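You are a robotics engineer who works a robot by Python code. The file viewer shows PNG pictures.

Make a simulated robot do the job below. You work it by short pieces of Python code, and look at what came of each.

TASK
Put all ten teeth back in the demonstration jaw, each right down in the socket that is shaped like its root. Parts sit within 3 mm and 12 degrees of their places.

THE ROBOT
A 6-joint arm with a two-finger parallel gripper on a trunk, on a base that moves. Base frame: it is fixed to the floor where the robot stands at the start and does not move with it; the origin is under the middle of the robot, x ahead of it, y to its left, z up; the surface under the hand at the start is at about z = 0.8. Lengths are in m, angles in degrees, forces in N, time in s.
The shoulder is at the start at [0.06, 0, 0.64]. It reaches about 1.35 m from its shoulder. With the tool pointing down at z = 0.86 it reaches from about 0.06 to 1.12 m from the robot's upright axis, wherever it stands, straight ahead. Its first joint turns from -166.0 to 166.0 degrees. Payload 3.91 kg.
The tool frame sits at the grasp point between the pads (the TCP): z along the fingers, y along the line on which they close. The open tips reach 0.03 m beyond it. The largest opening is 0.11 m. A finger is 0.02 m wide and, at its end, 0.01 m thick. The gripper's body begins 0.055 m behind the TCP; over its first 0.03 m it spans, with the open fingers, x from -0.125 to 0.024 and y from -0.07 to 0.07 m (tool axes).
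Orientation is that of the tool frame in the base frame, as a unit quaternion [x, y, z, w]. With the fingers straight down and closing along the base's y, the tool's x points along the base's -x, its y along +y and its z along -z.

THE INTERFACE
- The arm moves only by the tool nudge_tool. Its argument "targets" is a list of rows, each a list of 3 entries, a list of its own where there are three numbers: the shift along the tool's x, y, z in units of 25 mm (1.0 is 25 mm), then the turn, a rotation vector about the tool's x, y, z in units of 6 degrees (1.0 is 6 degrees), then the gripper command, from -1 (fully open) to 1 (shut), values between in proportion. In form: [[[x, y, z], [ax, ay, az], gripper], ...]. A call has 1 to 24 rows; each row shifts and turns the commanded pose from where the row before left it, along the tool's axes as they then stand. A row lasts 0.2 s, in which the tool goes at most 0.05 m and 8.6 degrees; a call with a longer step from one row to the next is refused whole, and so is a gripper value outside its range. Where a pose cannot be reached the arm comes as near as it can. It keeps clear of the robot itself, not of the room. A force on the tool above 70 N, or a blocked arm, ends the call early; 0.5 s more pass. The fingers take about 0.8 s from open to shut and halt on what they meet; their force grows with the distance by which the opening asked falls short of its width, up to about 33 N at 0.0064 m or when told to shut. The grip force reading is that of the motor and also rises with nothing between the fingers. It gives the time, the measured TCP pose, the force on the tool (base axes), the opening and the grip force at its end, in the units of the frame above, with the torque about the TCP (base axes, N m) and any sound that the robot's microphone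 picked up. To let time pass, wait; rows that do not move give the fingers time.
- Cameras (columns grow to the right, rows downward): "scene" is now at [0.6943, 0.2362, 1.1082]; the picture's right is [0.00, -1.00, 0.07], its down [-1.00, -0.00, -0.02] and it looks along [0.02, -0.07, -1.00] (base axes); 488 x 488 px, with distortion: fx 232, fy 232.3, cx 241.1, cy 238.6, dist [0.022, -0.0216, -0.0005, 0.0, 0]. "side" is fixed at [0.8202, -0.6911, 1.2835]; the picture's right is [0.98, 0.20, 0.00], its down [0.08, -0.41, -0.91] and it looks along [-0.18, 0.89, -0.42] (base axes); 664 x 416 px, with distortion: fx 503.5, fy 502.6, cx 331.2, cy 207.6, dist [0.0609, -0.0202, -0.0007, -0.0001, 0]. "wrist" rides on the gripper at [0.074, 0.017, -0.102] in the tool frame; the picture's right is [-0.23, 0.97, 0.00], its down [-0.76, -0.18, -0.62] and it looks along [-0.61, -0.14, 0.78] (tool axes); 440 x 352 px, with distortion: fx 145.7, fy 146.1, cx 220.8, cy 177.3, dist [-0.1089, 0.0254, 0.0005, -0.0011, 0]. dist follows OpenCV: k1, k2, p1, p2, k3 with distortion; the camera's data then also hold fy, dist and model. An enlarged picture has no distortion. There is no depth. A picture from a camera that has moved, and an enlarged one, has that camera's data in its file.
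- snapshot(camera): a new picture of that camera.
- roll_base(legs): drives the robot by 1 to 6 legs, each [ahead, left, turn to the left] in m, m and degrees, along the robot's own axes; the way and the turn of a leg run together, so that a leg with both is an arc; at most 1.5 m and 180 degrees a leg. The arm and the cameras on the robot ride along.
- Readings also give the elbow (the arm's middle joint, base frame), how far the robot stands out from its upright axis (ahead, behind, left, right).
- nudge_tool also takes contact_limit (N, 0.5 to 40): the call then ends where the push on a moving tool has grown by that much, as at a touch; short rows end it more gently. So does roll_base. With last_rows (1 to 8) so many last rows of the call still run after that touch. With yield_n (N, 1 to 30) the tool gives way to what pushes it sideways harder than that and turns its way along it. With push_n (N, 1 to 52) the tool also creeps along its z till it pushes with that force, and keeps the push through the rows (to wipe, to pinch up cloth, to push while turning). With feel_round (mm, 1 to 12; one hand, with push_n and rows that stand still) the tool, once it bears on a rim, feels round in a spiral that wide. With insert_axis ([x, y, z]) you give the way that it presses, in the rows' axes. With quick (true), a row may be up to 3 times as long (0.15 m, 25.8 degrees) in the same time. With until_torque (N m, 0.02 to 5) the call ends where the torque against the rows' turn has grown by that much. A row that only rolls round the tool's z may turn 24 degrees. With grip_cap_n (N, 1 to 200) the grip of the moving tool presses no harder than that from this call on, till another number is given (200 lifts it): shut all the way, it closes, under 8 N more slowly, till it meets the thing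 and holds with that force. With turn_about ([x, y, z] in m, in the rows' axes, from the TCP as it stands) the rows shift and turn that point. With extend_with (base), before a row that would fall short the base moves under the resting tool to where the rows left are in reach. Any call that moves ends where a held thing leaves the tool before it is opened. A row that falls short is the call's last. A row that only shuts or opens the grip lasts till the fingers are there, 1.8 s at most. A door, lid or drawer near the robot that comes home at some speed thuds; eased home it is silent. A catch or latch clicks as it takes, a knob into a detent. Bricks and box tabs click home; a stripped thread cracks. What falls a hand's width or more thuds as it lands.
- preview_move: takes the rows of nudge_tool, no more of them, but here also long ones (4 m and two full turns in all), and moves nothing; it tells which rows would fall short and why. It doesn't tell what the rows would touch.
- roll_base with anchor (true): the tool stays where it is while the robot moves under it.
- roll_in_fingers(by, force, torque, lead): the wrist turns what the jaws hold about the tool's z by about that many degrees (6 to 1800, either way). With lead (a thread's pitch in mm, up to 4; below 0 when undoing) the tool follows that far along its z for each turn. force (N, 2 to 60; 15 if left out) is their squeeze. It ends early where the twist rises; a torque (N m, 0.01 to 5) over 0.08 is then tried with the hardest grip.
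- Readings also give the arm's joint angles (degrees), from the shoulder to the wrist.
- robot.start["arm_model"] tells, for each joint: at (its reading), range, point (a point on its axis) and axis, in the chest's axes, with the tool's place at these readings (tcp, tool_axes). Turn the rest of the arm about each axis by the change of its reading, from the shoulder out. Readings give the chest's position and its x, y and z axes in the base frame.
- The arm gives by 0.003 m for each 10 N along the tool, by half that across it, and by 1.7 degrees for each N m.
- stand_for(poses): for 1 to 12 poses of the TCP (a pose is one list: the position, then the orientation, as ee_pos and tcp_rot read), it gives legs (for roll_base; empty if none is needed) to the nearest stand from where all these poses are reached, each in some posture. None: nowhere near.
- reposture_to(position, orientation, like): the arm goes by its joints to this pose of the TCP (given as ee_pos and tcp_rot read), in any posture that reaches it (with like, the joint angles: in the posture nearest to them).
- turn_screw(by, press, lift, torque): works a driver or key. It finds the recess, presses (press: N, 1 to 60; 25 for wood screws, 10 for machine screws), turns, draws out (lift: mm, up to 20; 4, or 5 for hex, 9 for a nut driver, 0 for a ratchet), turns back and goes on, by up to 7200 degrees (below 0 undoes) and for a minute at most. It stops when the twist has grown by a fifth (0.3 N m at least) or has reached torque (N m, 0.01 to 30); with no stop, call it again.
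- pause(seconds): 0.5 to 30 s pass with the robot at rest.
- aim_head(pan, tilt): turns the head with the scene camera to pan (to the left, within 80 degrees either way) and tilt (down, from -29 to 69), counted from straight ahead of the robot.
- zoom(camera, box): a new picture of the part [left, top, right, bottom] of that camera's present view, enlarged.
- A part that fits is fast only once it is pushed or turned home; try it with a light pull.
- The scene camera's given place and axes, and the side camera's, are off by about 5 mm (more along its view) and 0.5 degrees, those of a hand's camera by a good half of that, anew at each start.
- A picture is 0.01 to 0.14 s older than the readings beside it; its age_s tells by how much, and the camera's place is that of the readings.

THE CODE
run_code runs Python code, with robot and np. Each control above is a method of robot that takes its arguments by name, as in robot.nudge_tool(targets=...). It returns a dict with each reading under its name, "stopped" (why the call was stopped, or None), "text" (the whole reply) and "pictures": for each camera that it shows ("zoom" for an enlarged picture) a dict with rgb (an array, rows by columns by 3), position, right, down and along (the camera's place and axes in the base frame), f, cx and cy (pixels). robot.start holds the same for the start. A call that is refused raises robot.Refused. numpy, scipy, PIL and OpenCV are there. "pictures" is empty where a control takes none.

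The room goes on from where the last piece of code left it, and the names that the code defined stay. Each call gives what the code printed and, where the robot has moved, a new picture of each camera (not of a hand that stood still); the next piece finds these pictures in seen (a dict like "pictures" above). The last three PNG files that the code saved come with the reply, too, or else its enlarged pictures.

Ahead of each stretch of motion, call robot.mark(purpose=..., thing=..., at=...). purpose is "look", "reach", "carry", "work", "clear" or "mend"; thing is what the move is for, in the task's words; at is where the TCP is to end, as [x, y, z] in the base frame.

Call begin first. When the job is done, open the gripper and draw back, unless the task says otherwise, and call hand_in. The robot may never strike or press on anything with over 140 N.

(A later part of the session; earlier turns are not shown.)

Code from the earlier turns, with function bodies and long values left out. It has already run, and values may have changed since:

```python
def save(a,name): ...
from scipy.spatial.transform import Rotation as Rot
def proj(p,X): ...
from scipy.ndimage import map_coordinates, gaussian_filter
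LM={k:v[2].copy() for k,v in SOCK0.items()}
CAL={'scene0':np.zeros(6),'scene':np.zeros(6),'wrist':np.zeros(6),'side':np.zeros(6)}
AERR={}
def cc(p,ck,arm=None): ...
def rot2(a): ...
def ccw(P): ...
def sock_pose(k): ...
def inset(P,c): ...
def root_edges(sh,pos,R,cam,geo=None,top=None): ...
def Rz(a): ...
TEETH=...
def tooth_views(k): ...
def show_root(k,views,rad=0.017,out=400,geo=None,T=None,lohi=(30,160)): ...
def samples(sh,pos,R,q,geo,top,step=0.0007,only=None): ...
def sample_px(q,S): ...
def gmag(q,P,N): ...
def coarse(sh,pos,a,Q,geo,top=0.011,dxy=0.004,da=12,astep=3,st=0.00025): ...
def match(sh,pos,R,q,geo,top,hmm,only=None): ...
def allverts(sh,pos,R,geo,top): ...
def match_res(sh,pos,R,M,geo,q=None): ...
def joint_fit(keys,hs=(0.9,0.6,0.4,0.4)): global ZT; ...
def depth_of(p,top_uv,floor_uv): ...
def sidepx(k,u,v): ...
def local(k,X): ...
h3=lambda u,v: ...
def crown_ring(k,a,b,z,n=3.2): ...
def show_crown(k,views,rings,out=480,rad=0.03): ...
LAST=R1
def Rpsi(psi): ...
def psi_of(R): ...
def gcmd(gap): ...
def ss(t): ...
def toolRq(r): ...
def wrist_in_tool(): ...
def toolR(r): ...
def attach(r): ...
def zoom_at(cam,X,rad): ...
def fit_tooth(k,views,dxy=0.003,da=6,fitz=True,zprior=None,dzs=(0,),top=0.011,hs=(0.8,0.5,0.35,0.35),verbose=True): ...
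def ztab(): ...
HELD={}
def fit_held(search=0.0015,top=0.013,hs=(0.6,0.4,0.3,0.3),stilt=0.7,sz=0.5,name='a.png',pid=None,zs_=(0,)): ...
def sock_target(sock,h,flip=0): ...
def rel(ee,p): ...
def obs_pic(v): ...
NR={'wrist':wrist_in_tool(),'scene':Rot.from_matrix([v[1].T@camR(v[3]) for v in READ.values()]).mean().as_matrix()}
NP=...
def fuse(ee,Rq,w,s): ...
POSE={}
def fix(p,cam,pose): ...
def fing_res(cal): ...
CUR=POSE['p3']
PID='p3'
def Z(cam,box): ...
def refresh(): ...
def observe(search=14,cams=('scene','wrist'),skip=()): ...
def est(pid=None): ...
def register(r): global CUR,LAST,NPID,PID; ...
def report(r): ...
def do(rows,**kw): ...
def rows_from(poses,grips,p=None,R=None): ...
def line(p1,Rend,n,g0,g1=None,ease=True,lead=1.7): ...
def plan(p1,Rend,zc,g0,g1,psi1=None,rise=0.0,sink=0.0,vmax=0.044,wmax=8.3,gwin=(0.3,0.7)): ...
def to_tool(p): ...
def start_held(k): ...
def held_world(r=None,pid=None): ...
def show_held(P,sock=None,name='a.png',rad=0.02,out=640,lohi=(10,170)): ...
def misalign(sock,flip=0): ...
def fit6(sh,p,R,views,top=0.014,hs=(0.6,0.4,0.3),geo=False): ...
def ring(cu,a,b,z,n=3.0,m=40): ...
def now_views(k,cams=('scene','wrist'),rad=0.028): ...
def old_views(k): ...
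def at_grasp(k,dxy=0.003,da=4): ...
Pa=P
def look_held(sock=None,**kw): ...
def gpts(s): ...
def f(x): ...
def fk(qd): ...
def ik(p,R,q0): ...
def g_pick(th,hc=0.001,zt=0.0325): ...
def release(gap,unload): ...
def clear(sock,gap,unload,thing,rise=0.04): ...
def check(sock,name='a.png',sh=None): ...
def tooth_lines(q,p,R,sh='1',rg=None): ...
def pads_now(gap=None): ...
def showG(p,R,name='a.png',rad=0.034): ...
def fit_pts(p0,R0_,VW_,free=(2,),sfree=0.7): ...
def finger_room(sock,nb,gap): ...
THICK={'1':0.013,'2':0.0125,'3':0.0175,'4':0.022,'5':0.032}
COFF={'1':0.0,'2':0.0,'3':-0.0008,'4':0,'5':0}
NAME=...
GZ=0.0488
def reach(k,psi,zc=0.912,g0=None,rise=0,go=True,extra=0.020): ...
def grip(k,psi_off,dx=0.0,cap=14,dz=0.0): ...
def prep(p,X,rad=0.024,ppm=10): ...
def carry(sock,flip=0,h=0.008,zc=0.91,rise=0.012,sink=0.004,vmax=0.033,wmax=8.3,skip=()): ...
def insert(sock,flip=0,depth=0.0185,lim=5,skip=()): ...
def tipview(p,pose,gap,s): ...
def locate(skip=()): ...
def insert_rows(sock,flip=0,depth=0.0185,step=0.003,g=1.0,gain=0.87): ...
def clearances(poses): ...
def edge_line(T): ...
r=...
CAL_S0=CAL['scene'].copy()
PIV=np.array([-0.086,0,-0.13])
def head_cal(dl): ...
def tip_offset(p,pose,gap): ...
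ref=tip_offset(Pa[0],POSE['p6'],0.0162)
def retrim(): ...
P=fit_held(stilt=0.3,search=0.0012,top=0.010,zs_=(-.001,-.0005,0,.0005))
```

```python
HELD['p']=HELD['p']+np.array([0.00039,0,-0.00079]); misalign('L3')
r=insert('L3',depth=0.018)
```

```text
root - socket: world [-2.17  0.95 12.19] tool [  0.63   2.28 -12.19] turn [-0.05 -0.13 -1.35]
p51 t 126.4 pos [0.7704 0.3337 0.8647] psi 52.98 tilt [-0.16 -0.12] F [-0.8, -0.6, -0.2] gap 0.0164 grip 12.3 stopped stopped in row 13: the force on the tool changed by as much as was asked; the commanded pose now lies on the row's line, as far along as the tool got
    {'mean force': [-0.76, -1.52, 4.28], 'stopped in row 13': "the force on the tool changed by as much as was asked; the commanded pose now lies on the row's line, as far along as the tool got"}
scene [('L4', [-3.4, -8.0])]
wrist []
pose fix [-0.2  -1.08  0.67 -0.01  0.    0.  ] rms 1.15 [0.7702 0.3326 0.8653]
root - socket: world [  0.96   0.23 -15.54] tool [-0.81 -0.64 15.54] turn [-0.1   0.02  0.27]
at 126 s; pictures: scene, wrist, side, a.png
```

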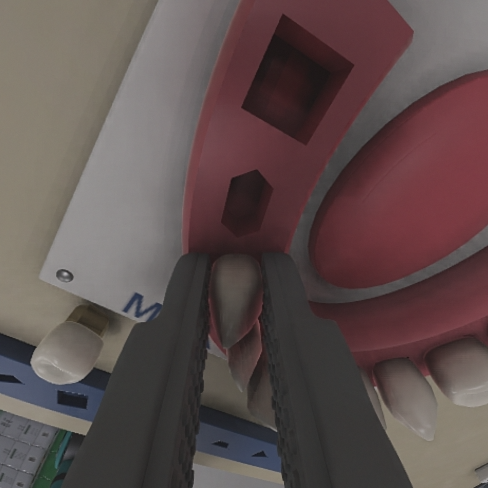

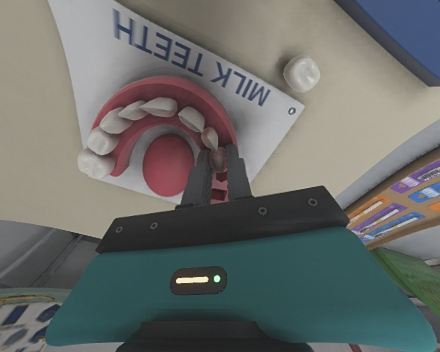

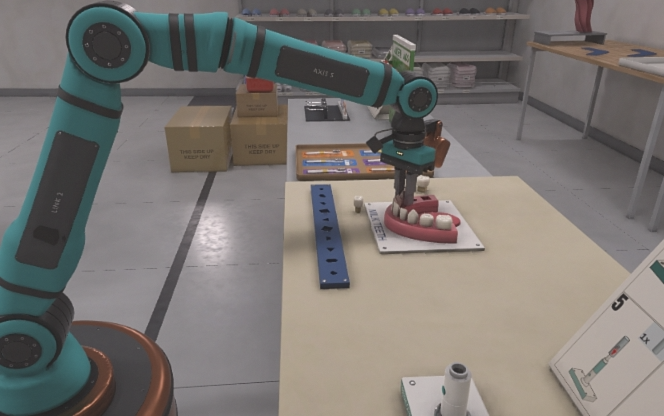

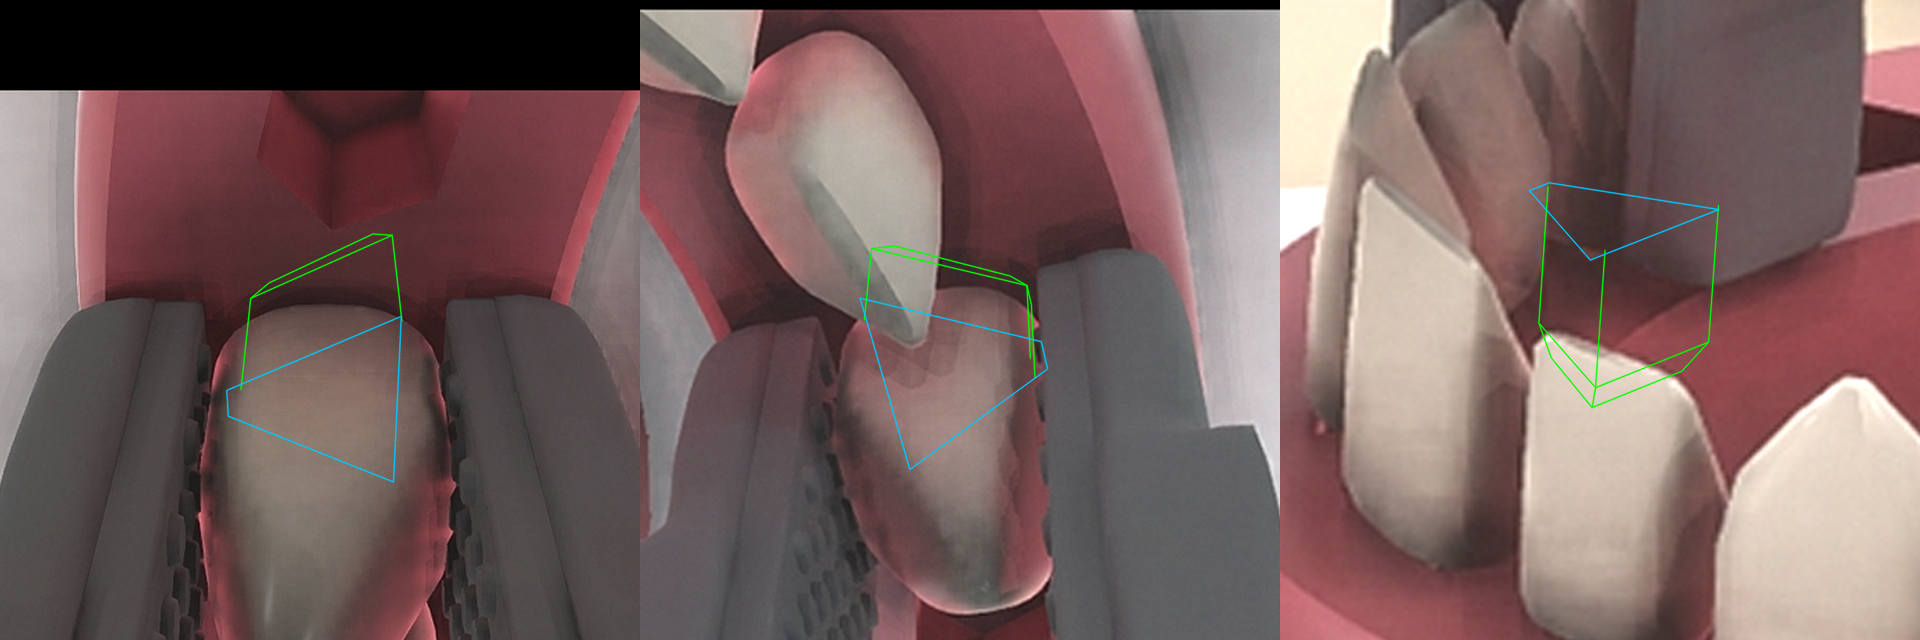

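```python
r=clear('L3',0.026,0.0002,NAME['3'])
check('L3','b.png')
_at=at_grasp
def at_grasp(k,**kw):
    retrim(); _at(k,**kw)
if r['stopped'] is None: _=reach('D',TEETH['D']['a']+90)
```

```text
p52 t 128.1 pos [0.7697 0.3335 0.9041] psi 52.99 tilt [-0.11 -0.17] F [-0.3, -0.1, 0.4] gap 0.0263 grip 0.0 stopped None
scene [('L5', [2.7, -7.7]), ('L4', [1.9, -5.3]), ('b2', [-2.9, -3.4]), ('b6', [1.6, -1.1]), ('b7', [2.4, -1.4])]
wrist [('L5', [-0.4, 2.3]), ('L4', [-0.5, 3.1]), ('b0', [-4.3, 4.8])]
pose fix [-0.68 -0.36  0.07 -0.04  0.01 -0.03] rms 0.88 [0.769  0.3332 0.9042]
10 rows; end joints [-29.1  12.2  -0.   99.2   0.   68.6 -60.7] lowest camera point [0.933 0.937 0.939 0.939 0.939 0.933 0.918 0.898 0.882 0.875]
p53 t 131.0 pos [0.6699 0.3377 0.8491] psi 89.59 tilt [ 0.26 -0.12] F [0.4, 0.1, -0.6] gap 0.0425 grip 0.0 stopped None
aim [0.6691 0.3387 0.8479]
head trim 0.068 deg; offset was 0.28 mm
D moved [0.14 0.17 0.34] 0.31 -> [669.27 338.84 799.45   0.1 ] sd [0.02 0.02 0.04 0.19] cost 16.9 [30, 26]
root in tool [-1.28  0.82 49.62] turn [  0.     0.   -89.49]
at 131 s; pictures: scene, wrist, side, b.png, a.png
```

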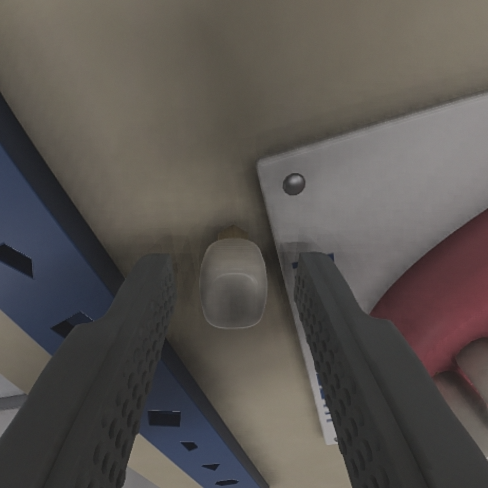

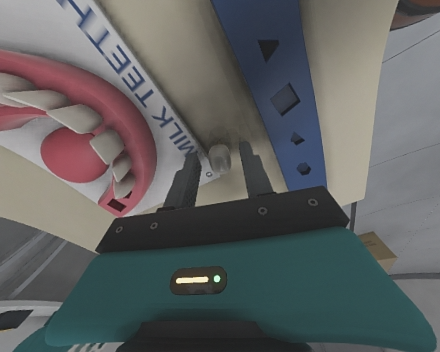

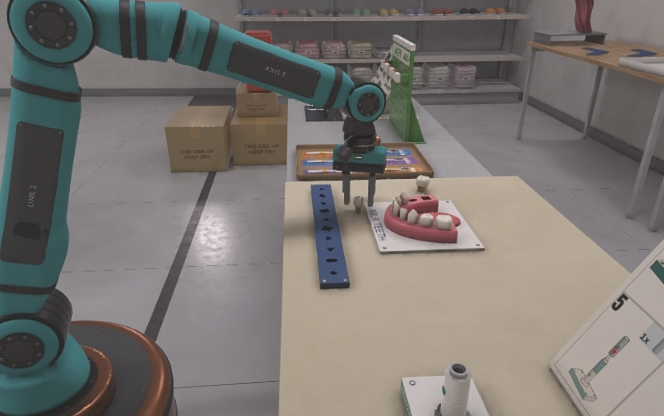

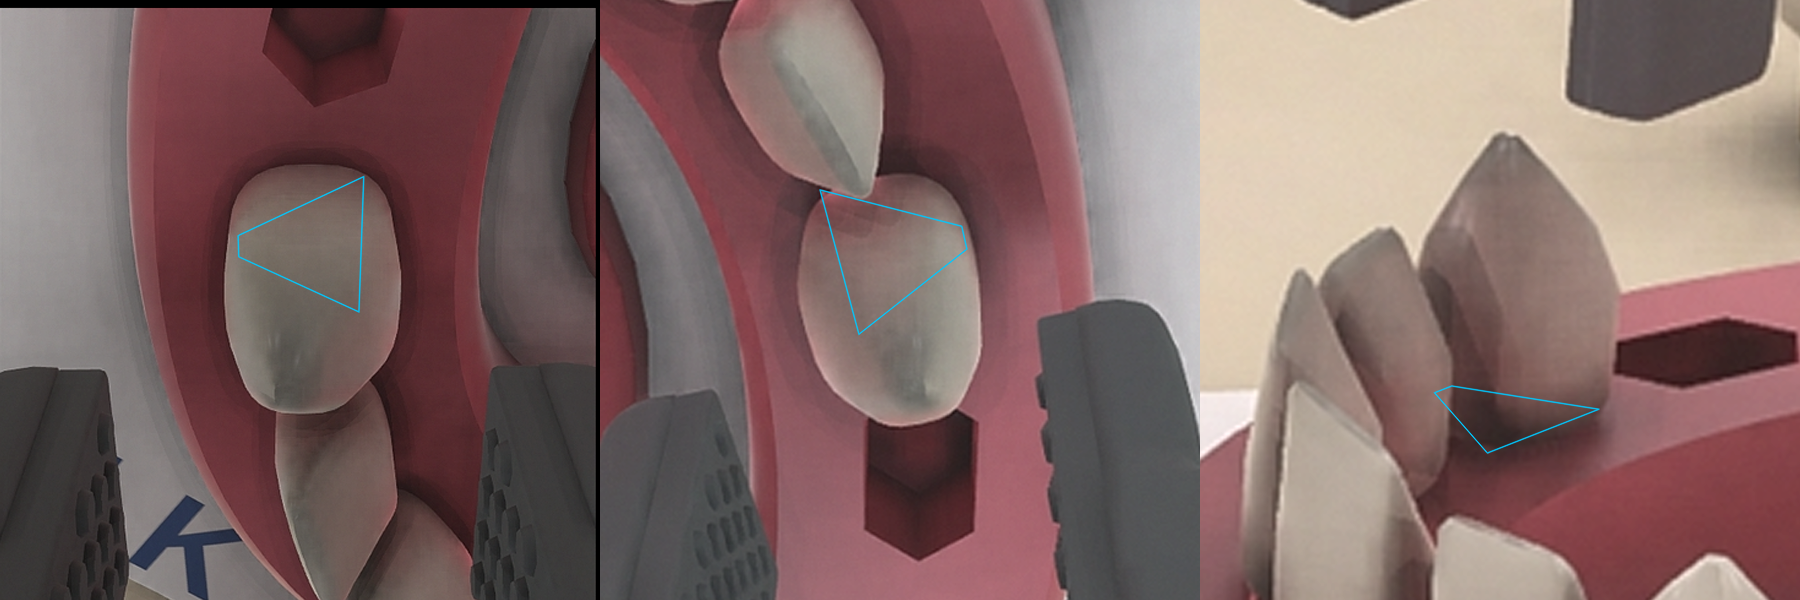

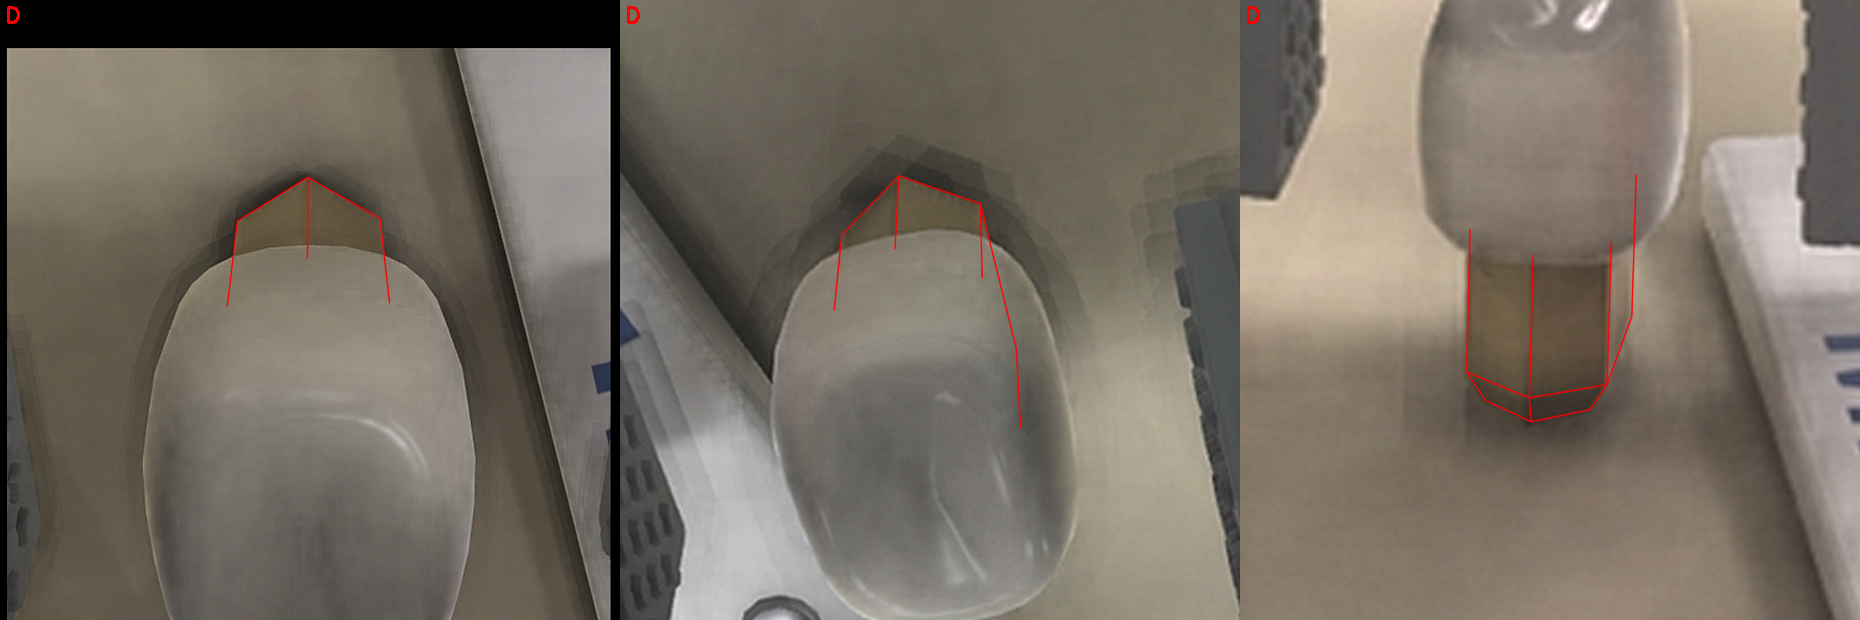

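```python
r=grip('D',-90,dz=0.0004)
if r['grasp_force']>8 and 0.019<r['finger_gap']<0.022:
    r=carry('L4',flip=180,h=0.011,zc=0.928,rise=0.025,sink=0.022)
    if r['stopped'] is None:
        retrim(); AERR.pop(PID); locate(['L4'])
        P=fit_held(stilt=0.3,search=0.0015,top=0.010,zs_=(-.001,-.0005,0,.0005)); show_held(P,'L4'); misalign('L4',180)
```

```text
p54 t 133.2 pos [0.6686 0.3398 0.8488] psi 90.17 tilt [0.02 0.05] F [0.1, 0.0, 0.4] gap 0.0209 grip 12.7 stopped None
    {'mean force': [-0.09, -0.23, 0.16]}
12 rows; aim [0.7884 0.3514 0.8933] 38.72 [ 0.07 -0.28]
p55 t 136.0 pos [0.7896 0.3506 0.8935] psi 38.84 tilt [ 0.09 -0.21] F [0.4, -0.6, -0.4] gap 0.0209 grip 12.2 stopped None
scene [('L5', [-1.4, -1.3]), ('b1', [-1.5, -0.2])]
wrist []
pose fix [ 0.09 -0.15  0.47  0.   -0.01 -0.03] rms 0.45 [0.7897 0.3505 0.894 ]
root - socket: world [ 1.31 -0.85 11.65] tool [ -0.48  -1.52 -11.65] turn [ 0.08 -0.03  0.09]
head trim -0.033 deg; offset was 0.12 mm
scene [('L5', [-1.2, -3.6]), ('b1', [-1.0, -4.5])]
wrist []
pose fix [-0.12 -0.31  0.77  0.    0.02 -0.  ] rms 0.49 [0.7895 0.3503 0.8943]
in hand [-0.28 -0.07 49.88 -0.02  0.01  0.53] first [ 0.    0.   49.22] sd [0.05 0.04 0.08 0.29 0.3  0.32] cost 12.0 [33, 33]
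root - socket: world [ 1.33 -0.89 11.29] tool [ -0.46  -1.57 -11.29] turn [ 0.08  0.02 -0.41]
at 136 s; pictures: scene, wrist, side, a.png
```

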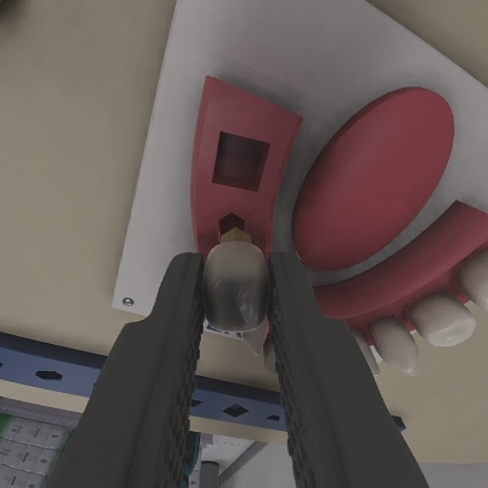

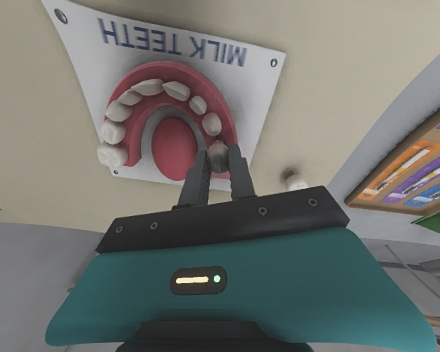

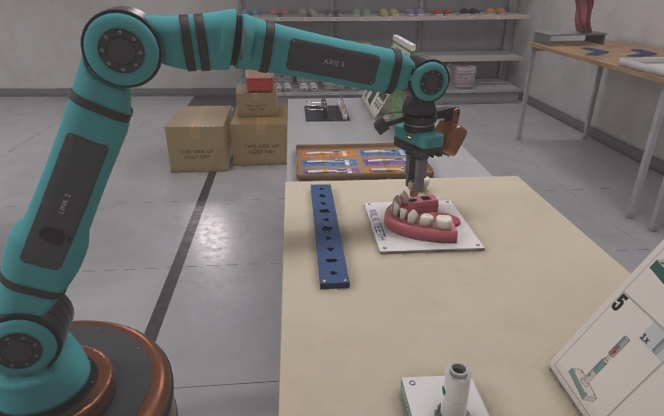

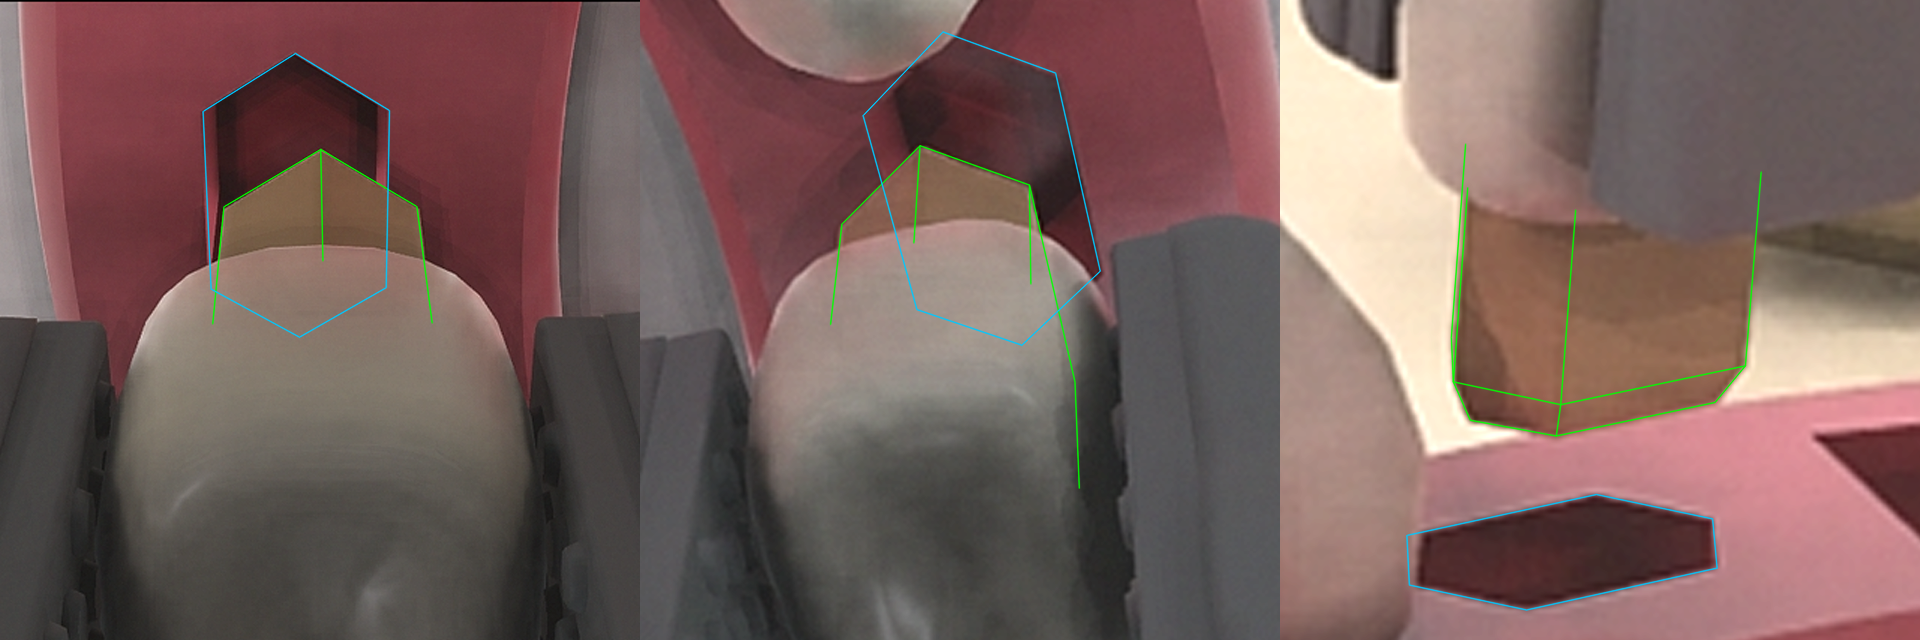

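```python
r=insert('L4',flip=180)
```

```text
p56 t 139.0 pos [0.789  0.3519 0.8664] psi 39.3 tilt [-0.08 -0.31] F [-0.4, -0.4, 0.1] gap 0.0209 grip 12.9 stopped stopped in row 12: the force on the tool changed by as much as was asked; the commanded pose now lies on the row's line, as far along as the tool got
    {'stopped in row 12': "the force on the tool changed by as much as was asked; the commanded pose now lies on the row's line, as far along as the tool got"}
scene [('L5', [-1.3, -4.1])]
wrist []
pose fix [-0.18 -0.37  0.75 -0.   -0.   -0.  ] rms 0.47 [0.7888 0.3515 0.8671]
root - socket: world [  0.46   0.23 -15.88] tool [-0.57 -0.06 15.88] turn [-0.03  0.17  0.05]
at 139 s; pictures: scene, wrist, side, a.png
```

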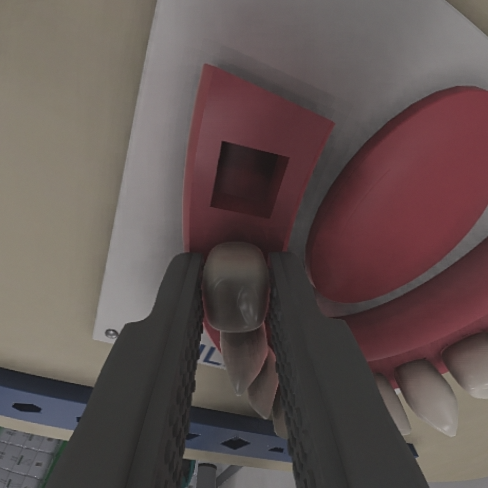

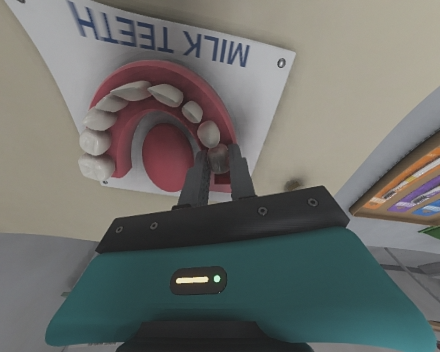

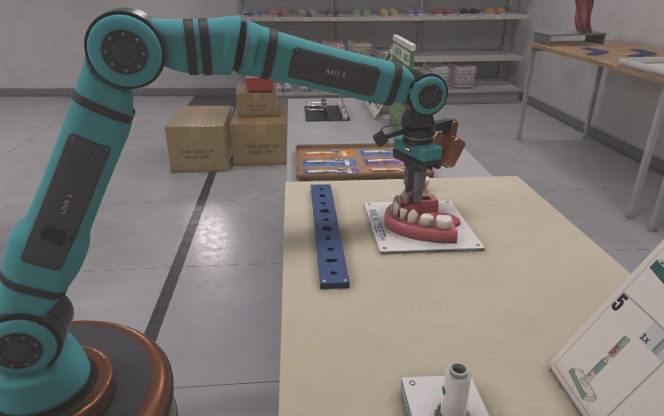

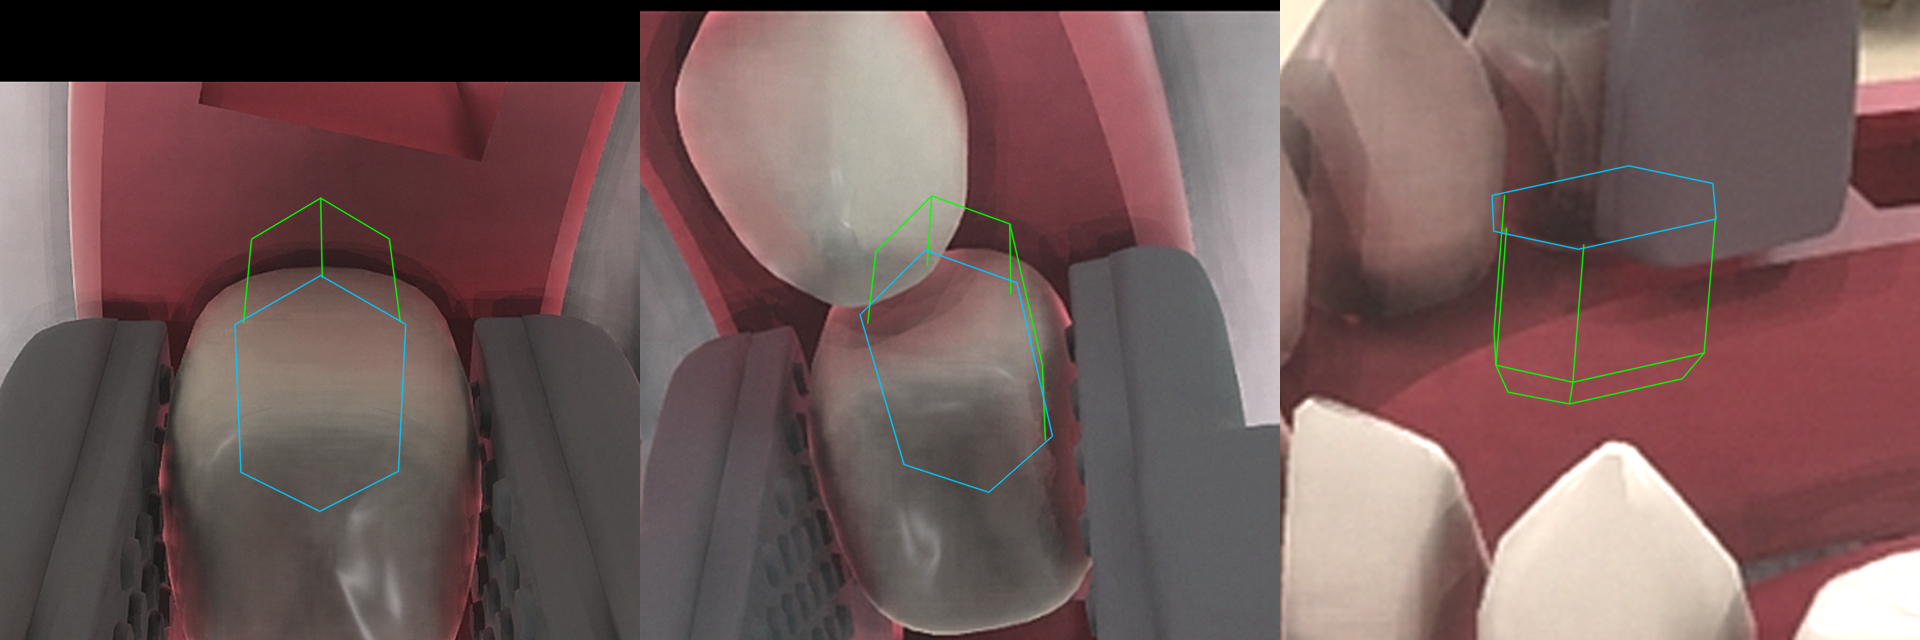

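```python
r=clear('L4',0.030,0.0002,NAME['4']); check('L4','b.png')
```

```text
p57 t 140.6 pos [0.7888 0.3518 0.9064] psi 39.35 tilt [-0.03 -0.35] F [0.0, 0.8, 1.1] gap 0.0297 grip 0.1 stopped None
scene [('L5', [-3.5, -2.6]), ('b1', [-2.0, -2.8]), ('b4', [-1.7, -3.1]), ('b5', [-2.3, -2.0]), ('b6', [-2.9, -2.7])]
wrist [('L5', [3.5, -0.3])]
pose fix [ 0.33 -0.63  0.39 -0.01  0.1  -0.07] rms 0.82 [0.7892 0.3512 0.9068]
at 141 s; pictures: scene, wrist, side, b.png
```

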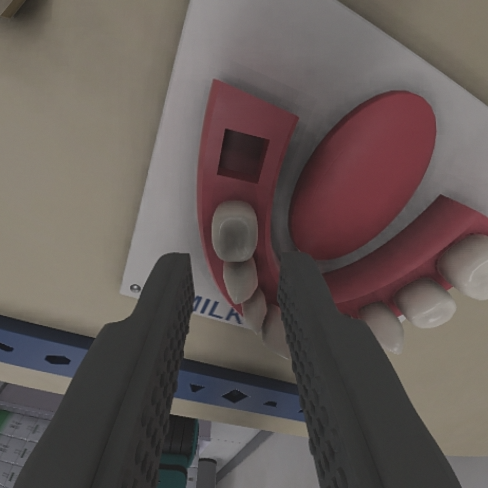

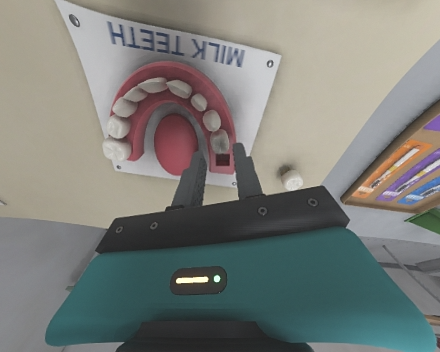

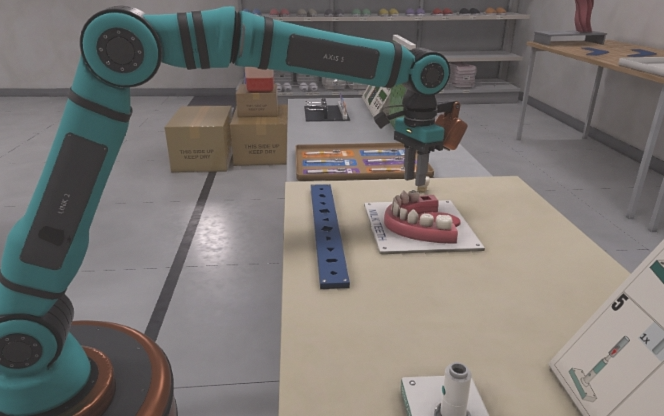

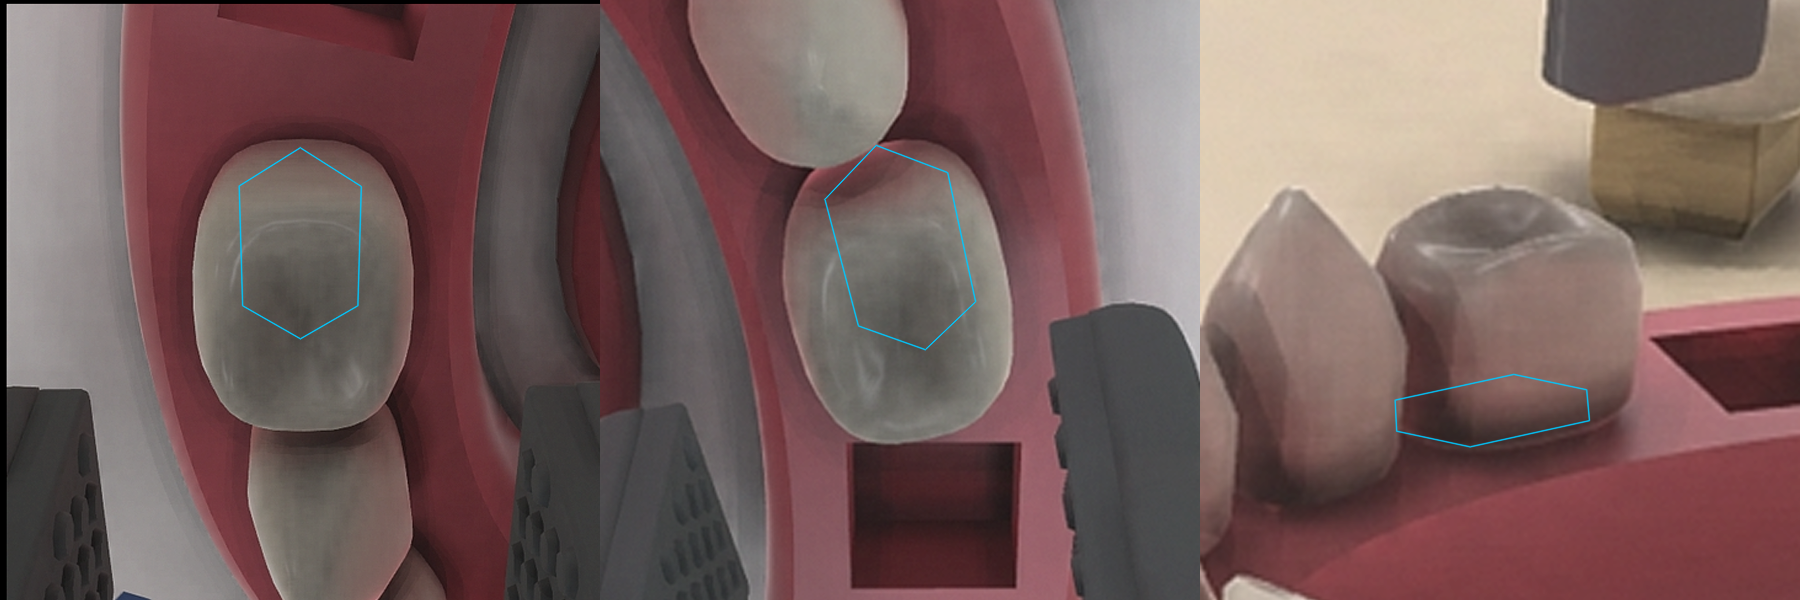

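```python
for k in 'BF': print(k,{a:b for a,b in TEETH[k].items() if a!='V'})
print(THICK,COFF,GZ)
print('R5',sock_pose('R5')[:2],'L5',sock_pose('L5')[:2])
print(np.round(LM['L5'],4))
pb=TEETH['B']['p']; 
ims=[zoom_at('wrist',pb+[0,0,0.025],0.03),zoom_at('side',pb+[0,0,0.025],0.03),zoom_at('wrist',np.r_[sock_pose('R5')[0],0.85],0.03),zoom_at('side',np.r_[sock_pose('R5')[0],0.85],0.03)]
from PIL import Image
out=[np.array(Image.fromarray(i['rgb']).resize((int(i['rgb'].shape[1]*450/i['rgb'].shape[0]),450),Image.LANCZOS)) for i in ims if i is not None]
w=max(out[0].shape[1]+out[1].shape[1],out[2].shape[1]+out[3].shape[1])
save(np.vstack([np.hstack(out[:2]),np.hstack(out[2:])]),'a.png')
rows,poses=reach('B',TEETH['B']['a'],go=False)
rows2,poses2=reach('B',TEETH['B']['a']-90,go=False)
```

```text
B {'sh': '5', 'a': np.float64(73.8901568383745), 'p': array([0.805 , 0.493 , 0.7991])}
F {'sh': '5', 'a': np.float64(14.486625985913255), 'p': array([0.6347, 0.0301, 0.7989])}
{'1': 0.013, '2': 0.0125, '3': 0.0175, '4': 0.022, '5': 0.032} {'1': 0.0, '2': 0.0, '3': -0.0008, '4': 0, '5': 0} 0.0488
R5 (array([0.8555, 0.2322]), np.float64(275.56)) L5 (array([0.8163, 0.3687]), np.float64(116.36000000000001))
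[[0.8208 0.3821 0.8331]
 [0.8297 0.3642 0.8331]
 [0.8118 0.3554 0.8331]
 [0.803  0.3733 0.8331]]
10 rows; end joints [-33.5  31.4   0.   70.6   0.   78.  -40.4] lowest camera point [0.935 0.938 0.939 0.939 0.939 0.932 0.916 0.897 0.881 0.875]
12 rows; end joints [-33.5  31.4  -0.   70.6   0.   78.   49.6] lowest camera point [0.935 0.938 0.939 0.939 0.939 0.939 0.939 0.935 0.919 0.899 0.882 0.875]
at 141 s; pictures: a.png
```

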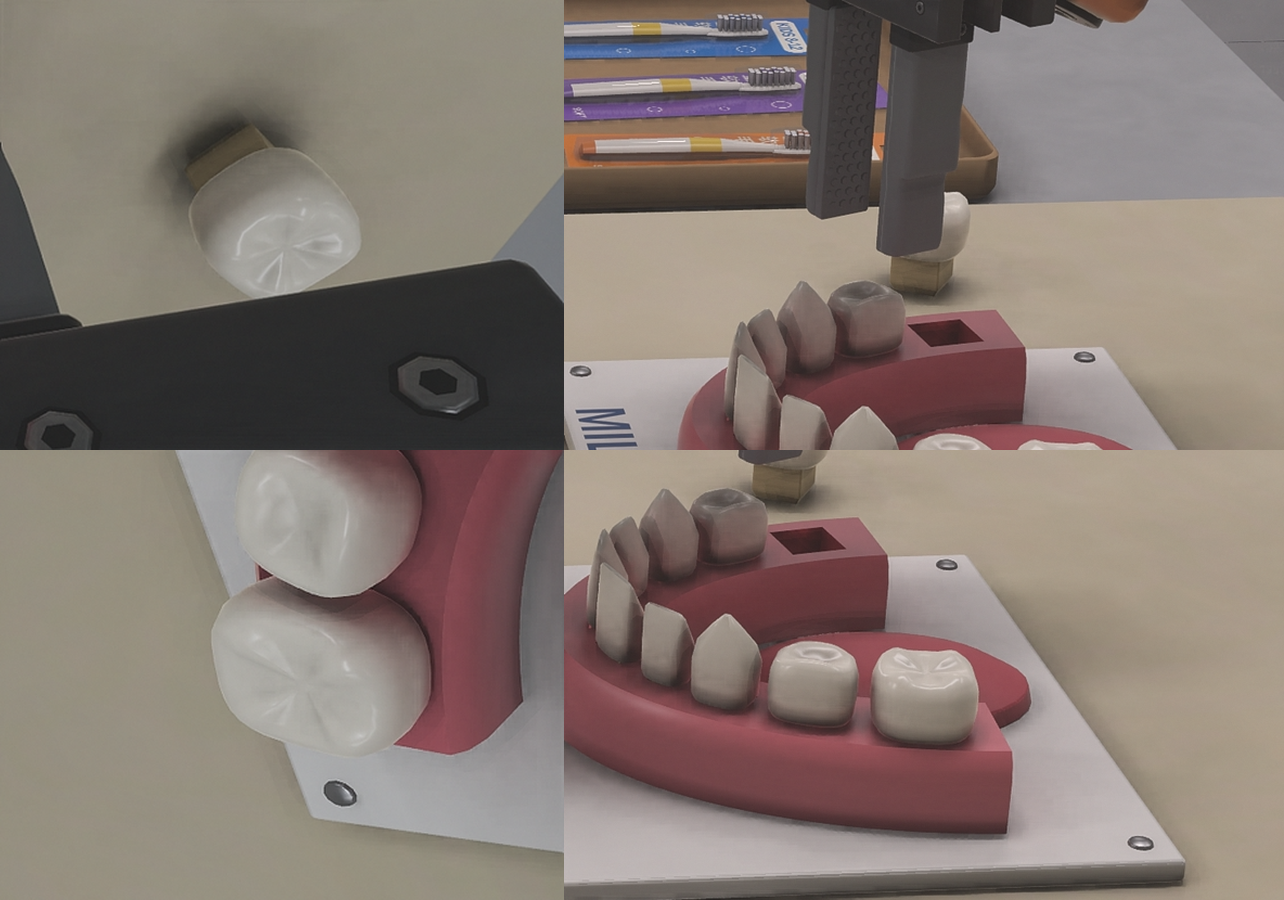

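```python
rows,poses=reach('B',TEETH['B']['a'])
```

```text
10 rows; end joints [-33.5  31.4   0.   70.6   0.   78.  -40.4] lowest camera point [0.935 0.938 0.939 0.939 0.939 0.932 0.916 0.897 0.881 0.875]
p58 t 142.9 pos [0.8037 0.4938 0.8482] psi 73.79 tilt [-0.   -0.15] F [0.0, 0.1, -1.1] gap 0.0518 grip 0.1 stopped None
aim [0.805  0.493  0.8479]
code89:23: RuntimeWarning: divide by zero encountered in scalar divide
  dl=-e0/(e1-e0)*0.1; CAL['scene']=head_cal(dl); print('head trim',round(dl,3),'deg; offset was',round(e0,2),'mm')
numpy/linalg/_linalg.py:2431: RuntimeWarning: invalid value encountered in det
  r = _umath_linalg.det(a, signature=signature)
Traceback (most recent call last):
  File "code62", line 17, in reach
    if r['stopped'] is None: at_grasp(k)
                             ~~~~~~~~^^^
  File "code91", line 6, in at_grasp
    retrim(); _at(k,**kw)
    ~~~~~~^^
  File "code89", line 23, in retrim
    dl=-e0/(e1-e0)*0.1; CAL['scene']=head_cal(dl); print('head trim',round(dl,3),'deg; offset was',round(e0,2),'mm')
                                     ~~~~~~~~^^^^
  File "code89", line 6, in head_cal
    return np.r_[NR['scene'].T@(p-NP['scene']),Rot.from_matrix(NR['scene'].T@R).as_rotvec()]
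                                               ~~~~~~~~~~~~~~~^^^^^^^^^^^^^^^^^
numpy.linalg.LinAlgError: SVD did not converge
at 143 s; pictures: scene, wrist, side, 1264_zoom.png
```

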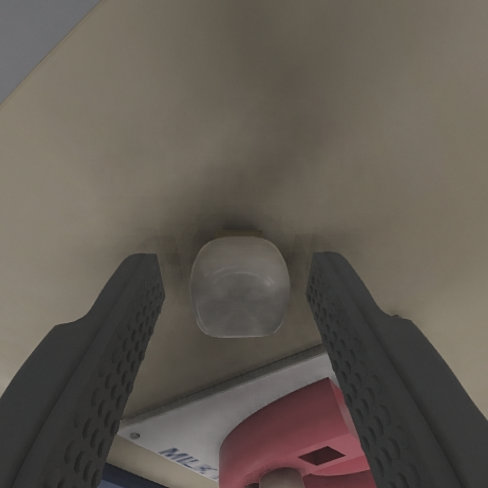

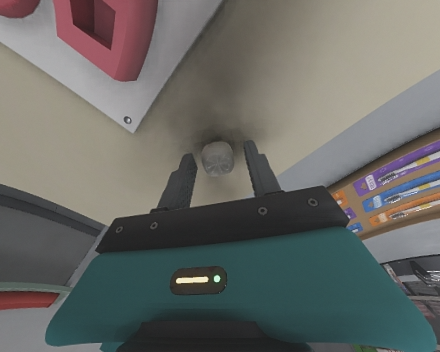

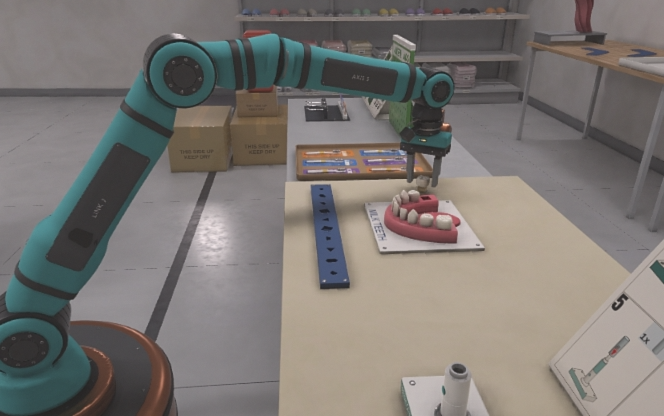

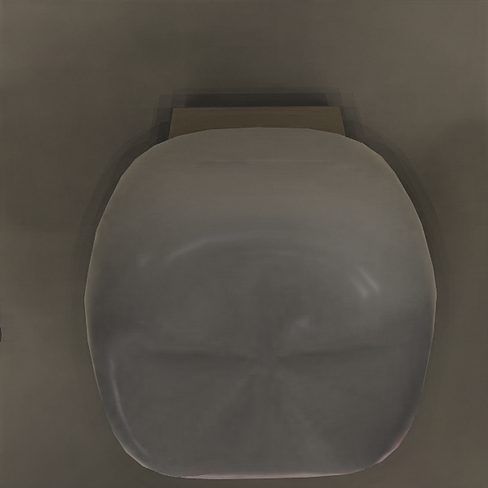

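```python
def retrim2(box):
    z=Z('scene',box)
    CAL['scene']=head_cal(0); t0=tip_offset(z,CUR,LAST['finger_gap']); e0=t0.mean()-ref.mean()
    CAL['scene']=head_cal(0.1); e1=tip_offset(z,CUR,LAST['finger_gap']).mean()-ref.mean()
    print(t0,ref,e0,e1)
    dl=-e0/(e1-e0)*0.1 if abs(e1-e0)>1e-6 else 0.0
    CAL['scene']=head_cal(dl); print('head trim',round(dl,3),'deg; offset was',round(e0,2),'mm')
retrim2([120,170,350,400]); _at('B')
```

```text
[-9.76 -9.74] [-9.98 -9.96] 0.21999999999998998 0.5899999999999768
head trim -0.059 deg; offset was 0.22 mm
B moved [-0.01  0.64 -0.55] 0.11 -> [805.   493.62 798.53  74.  ] sd [0.03 0.02 0.03 0.14] cost 23.1 [42, 30]
root in tool [-0.36 -1.3  49.66] turn [0.   0.   0.22]
at 143 s; pictures: a.png
```

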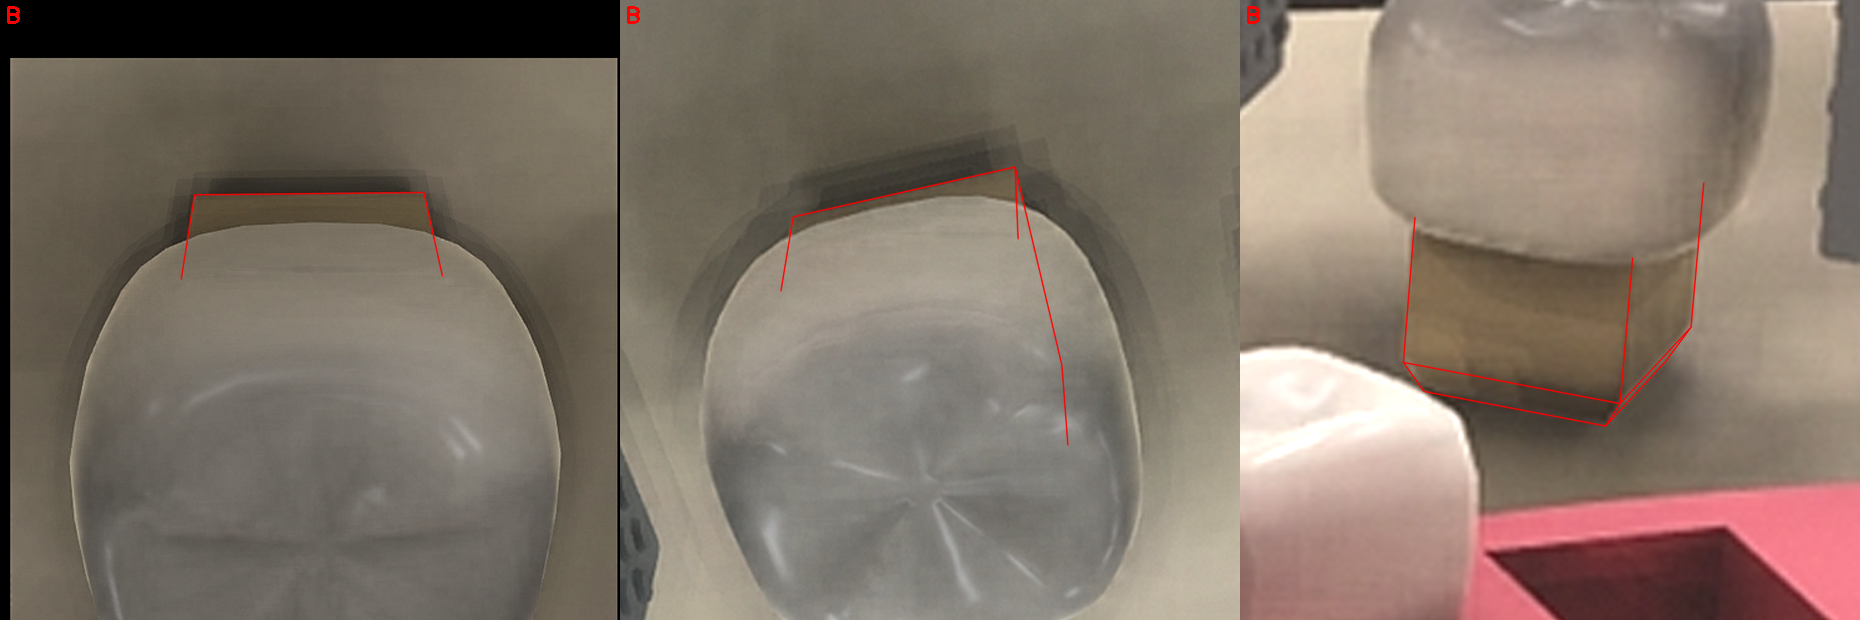

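```python
r=grip('B',0,dz=0.0006); retrim2([150,190,325,365]); P=fit_held(); show_held(P,None)
```

```text
p59 t 144.7 pos [0.8062 0.4935 0.8484] psi 74.2 tilt [-0.06 -0.01] F [0.5, 1.0, -1.0] gap 0.0306 grip 12.5 stopped None
    {'mean force': [0.25, -0.12, 0.77]}
[-9.72 -9.74] [-9.98 -9.96] 0.23999999999998956 0.6099999999999746
head trim -0.065 deg; offset was 0.24 mm
in hand [-0.22 -0.08 48.99  0.11  0.12  0.26] first [-0.36  0.   49.06] sd [0.07 0.06 0.05 0.39 0.54 0.19] cost 7.1 [68, 31]
at 145 s; pictures: scene, wrist, side, a.png
```

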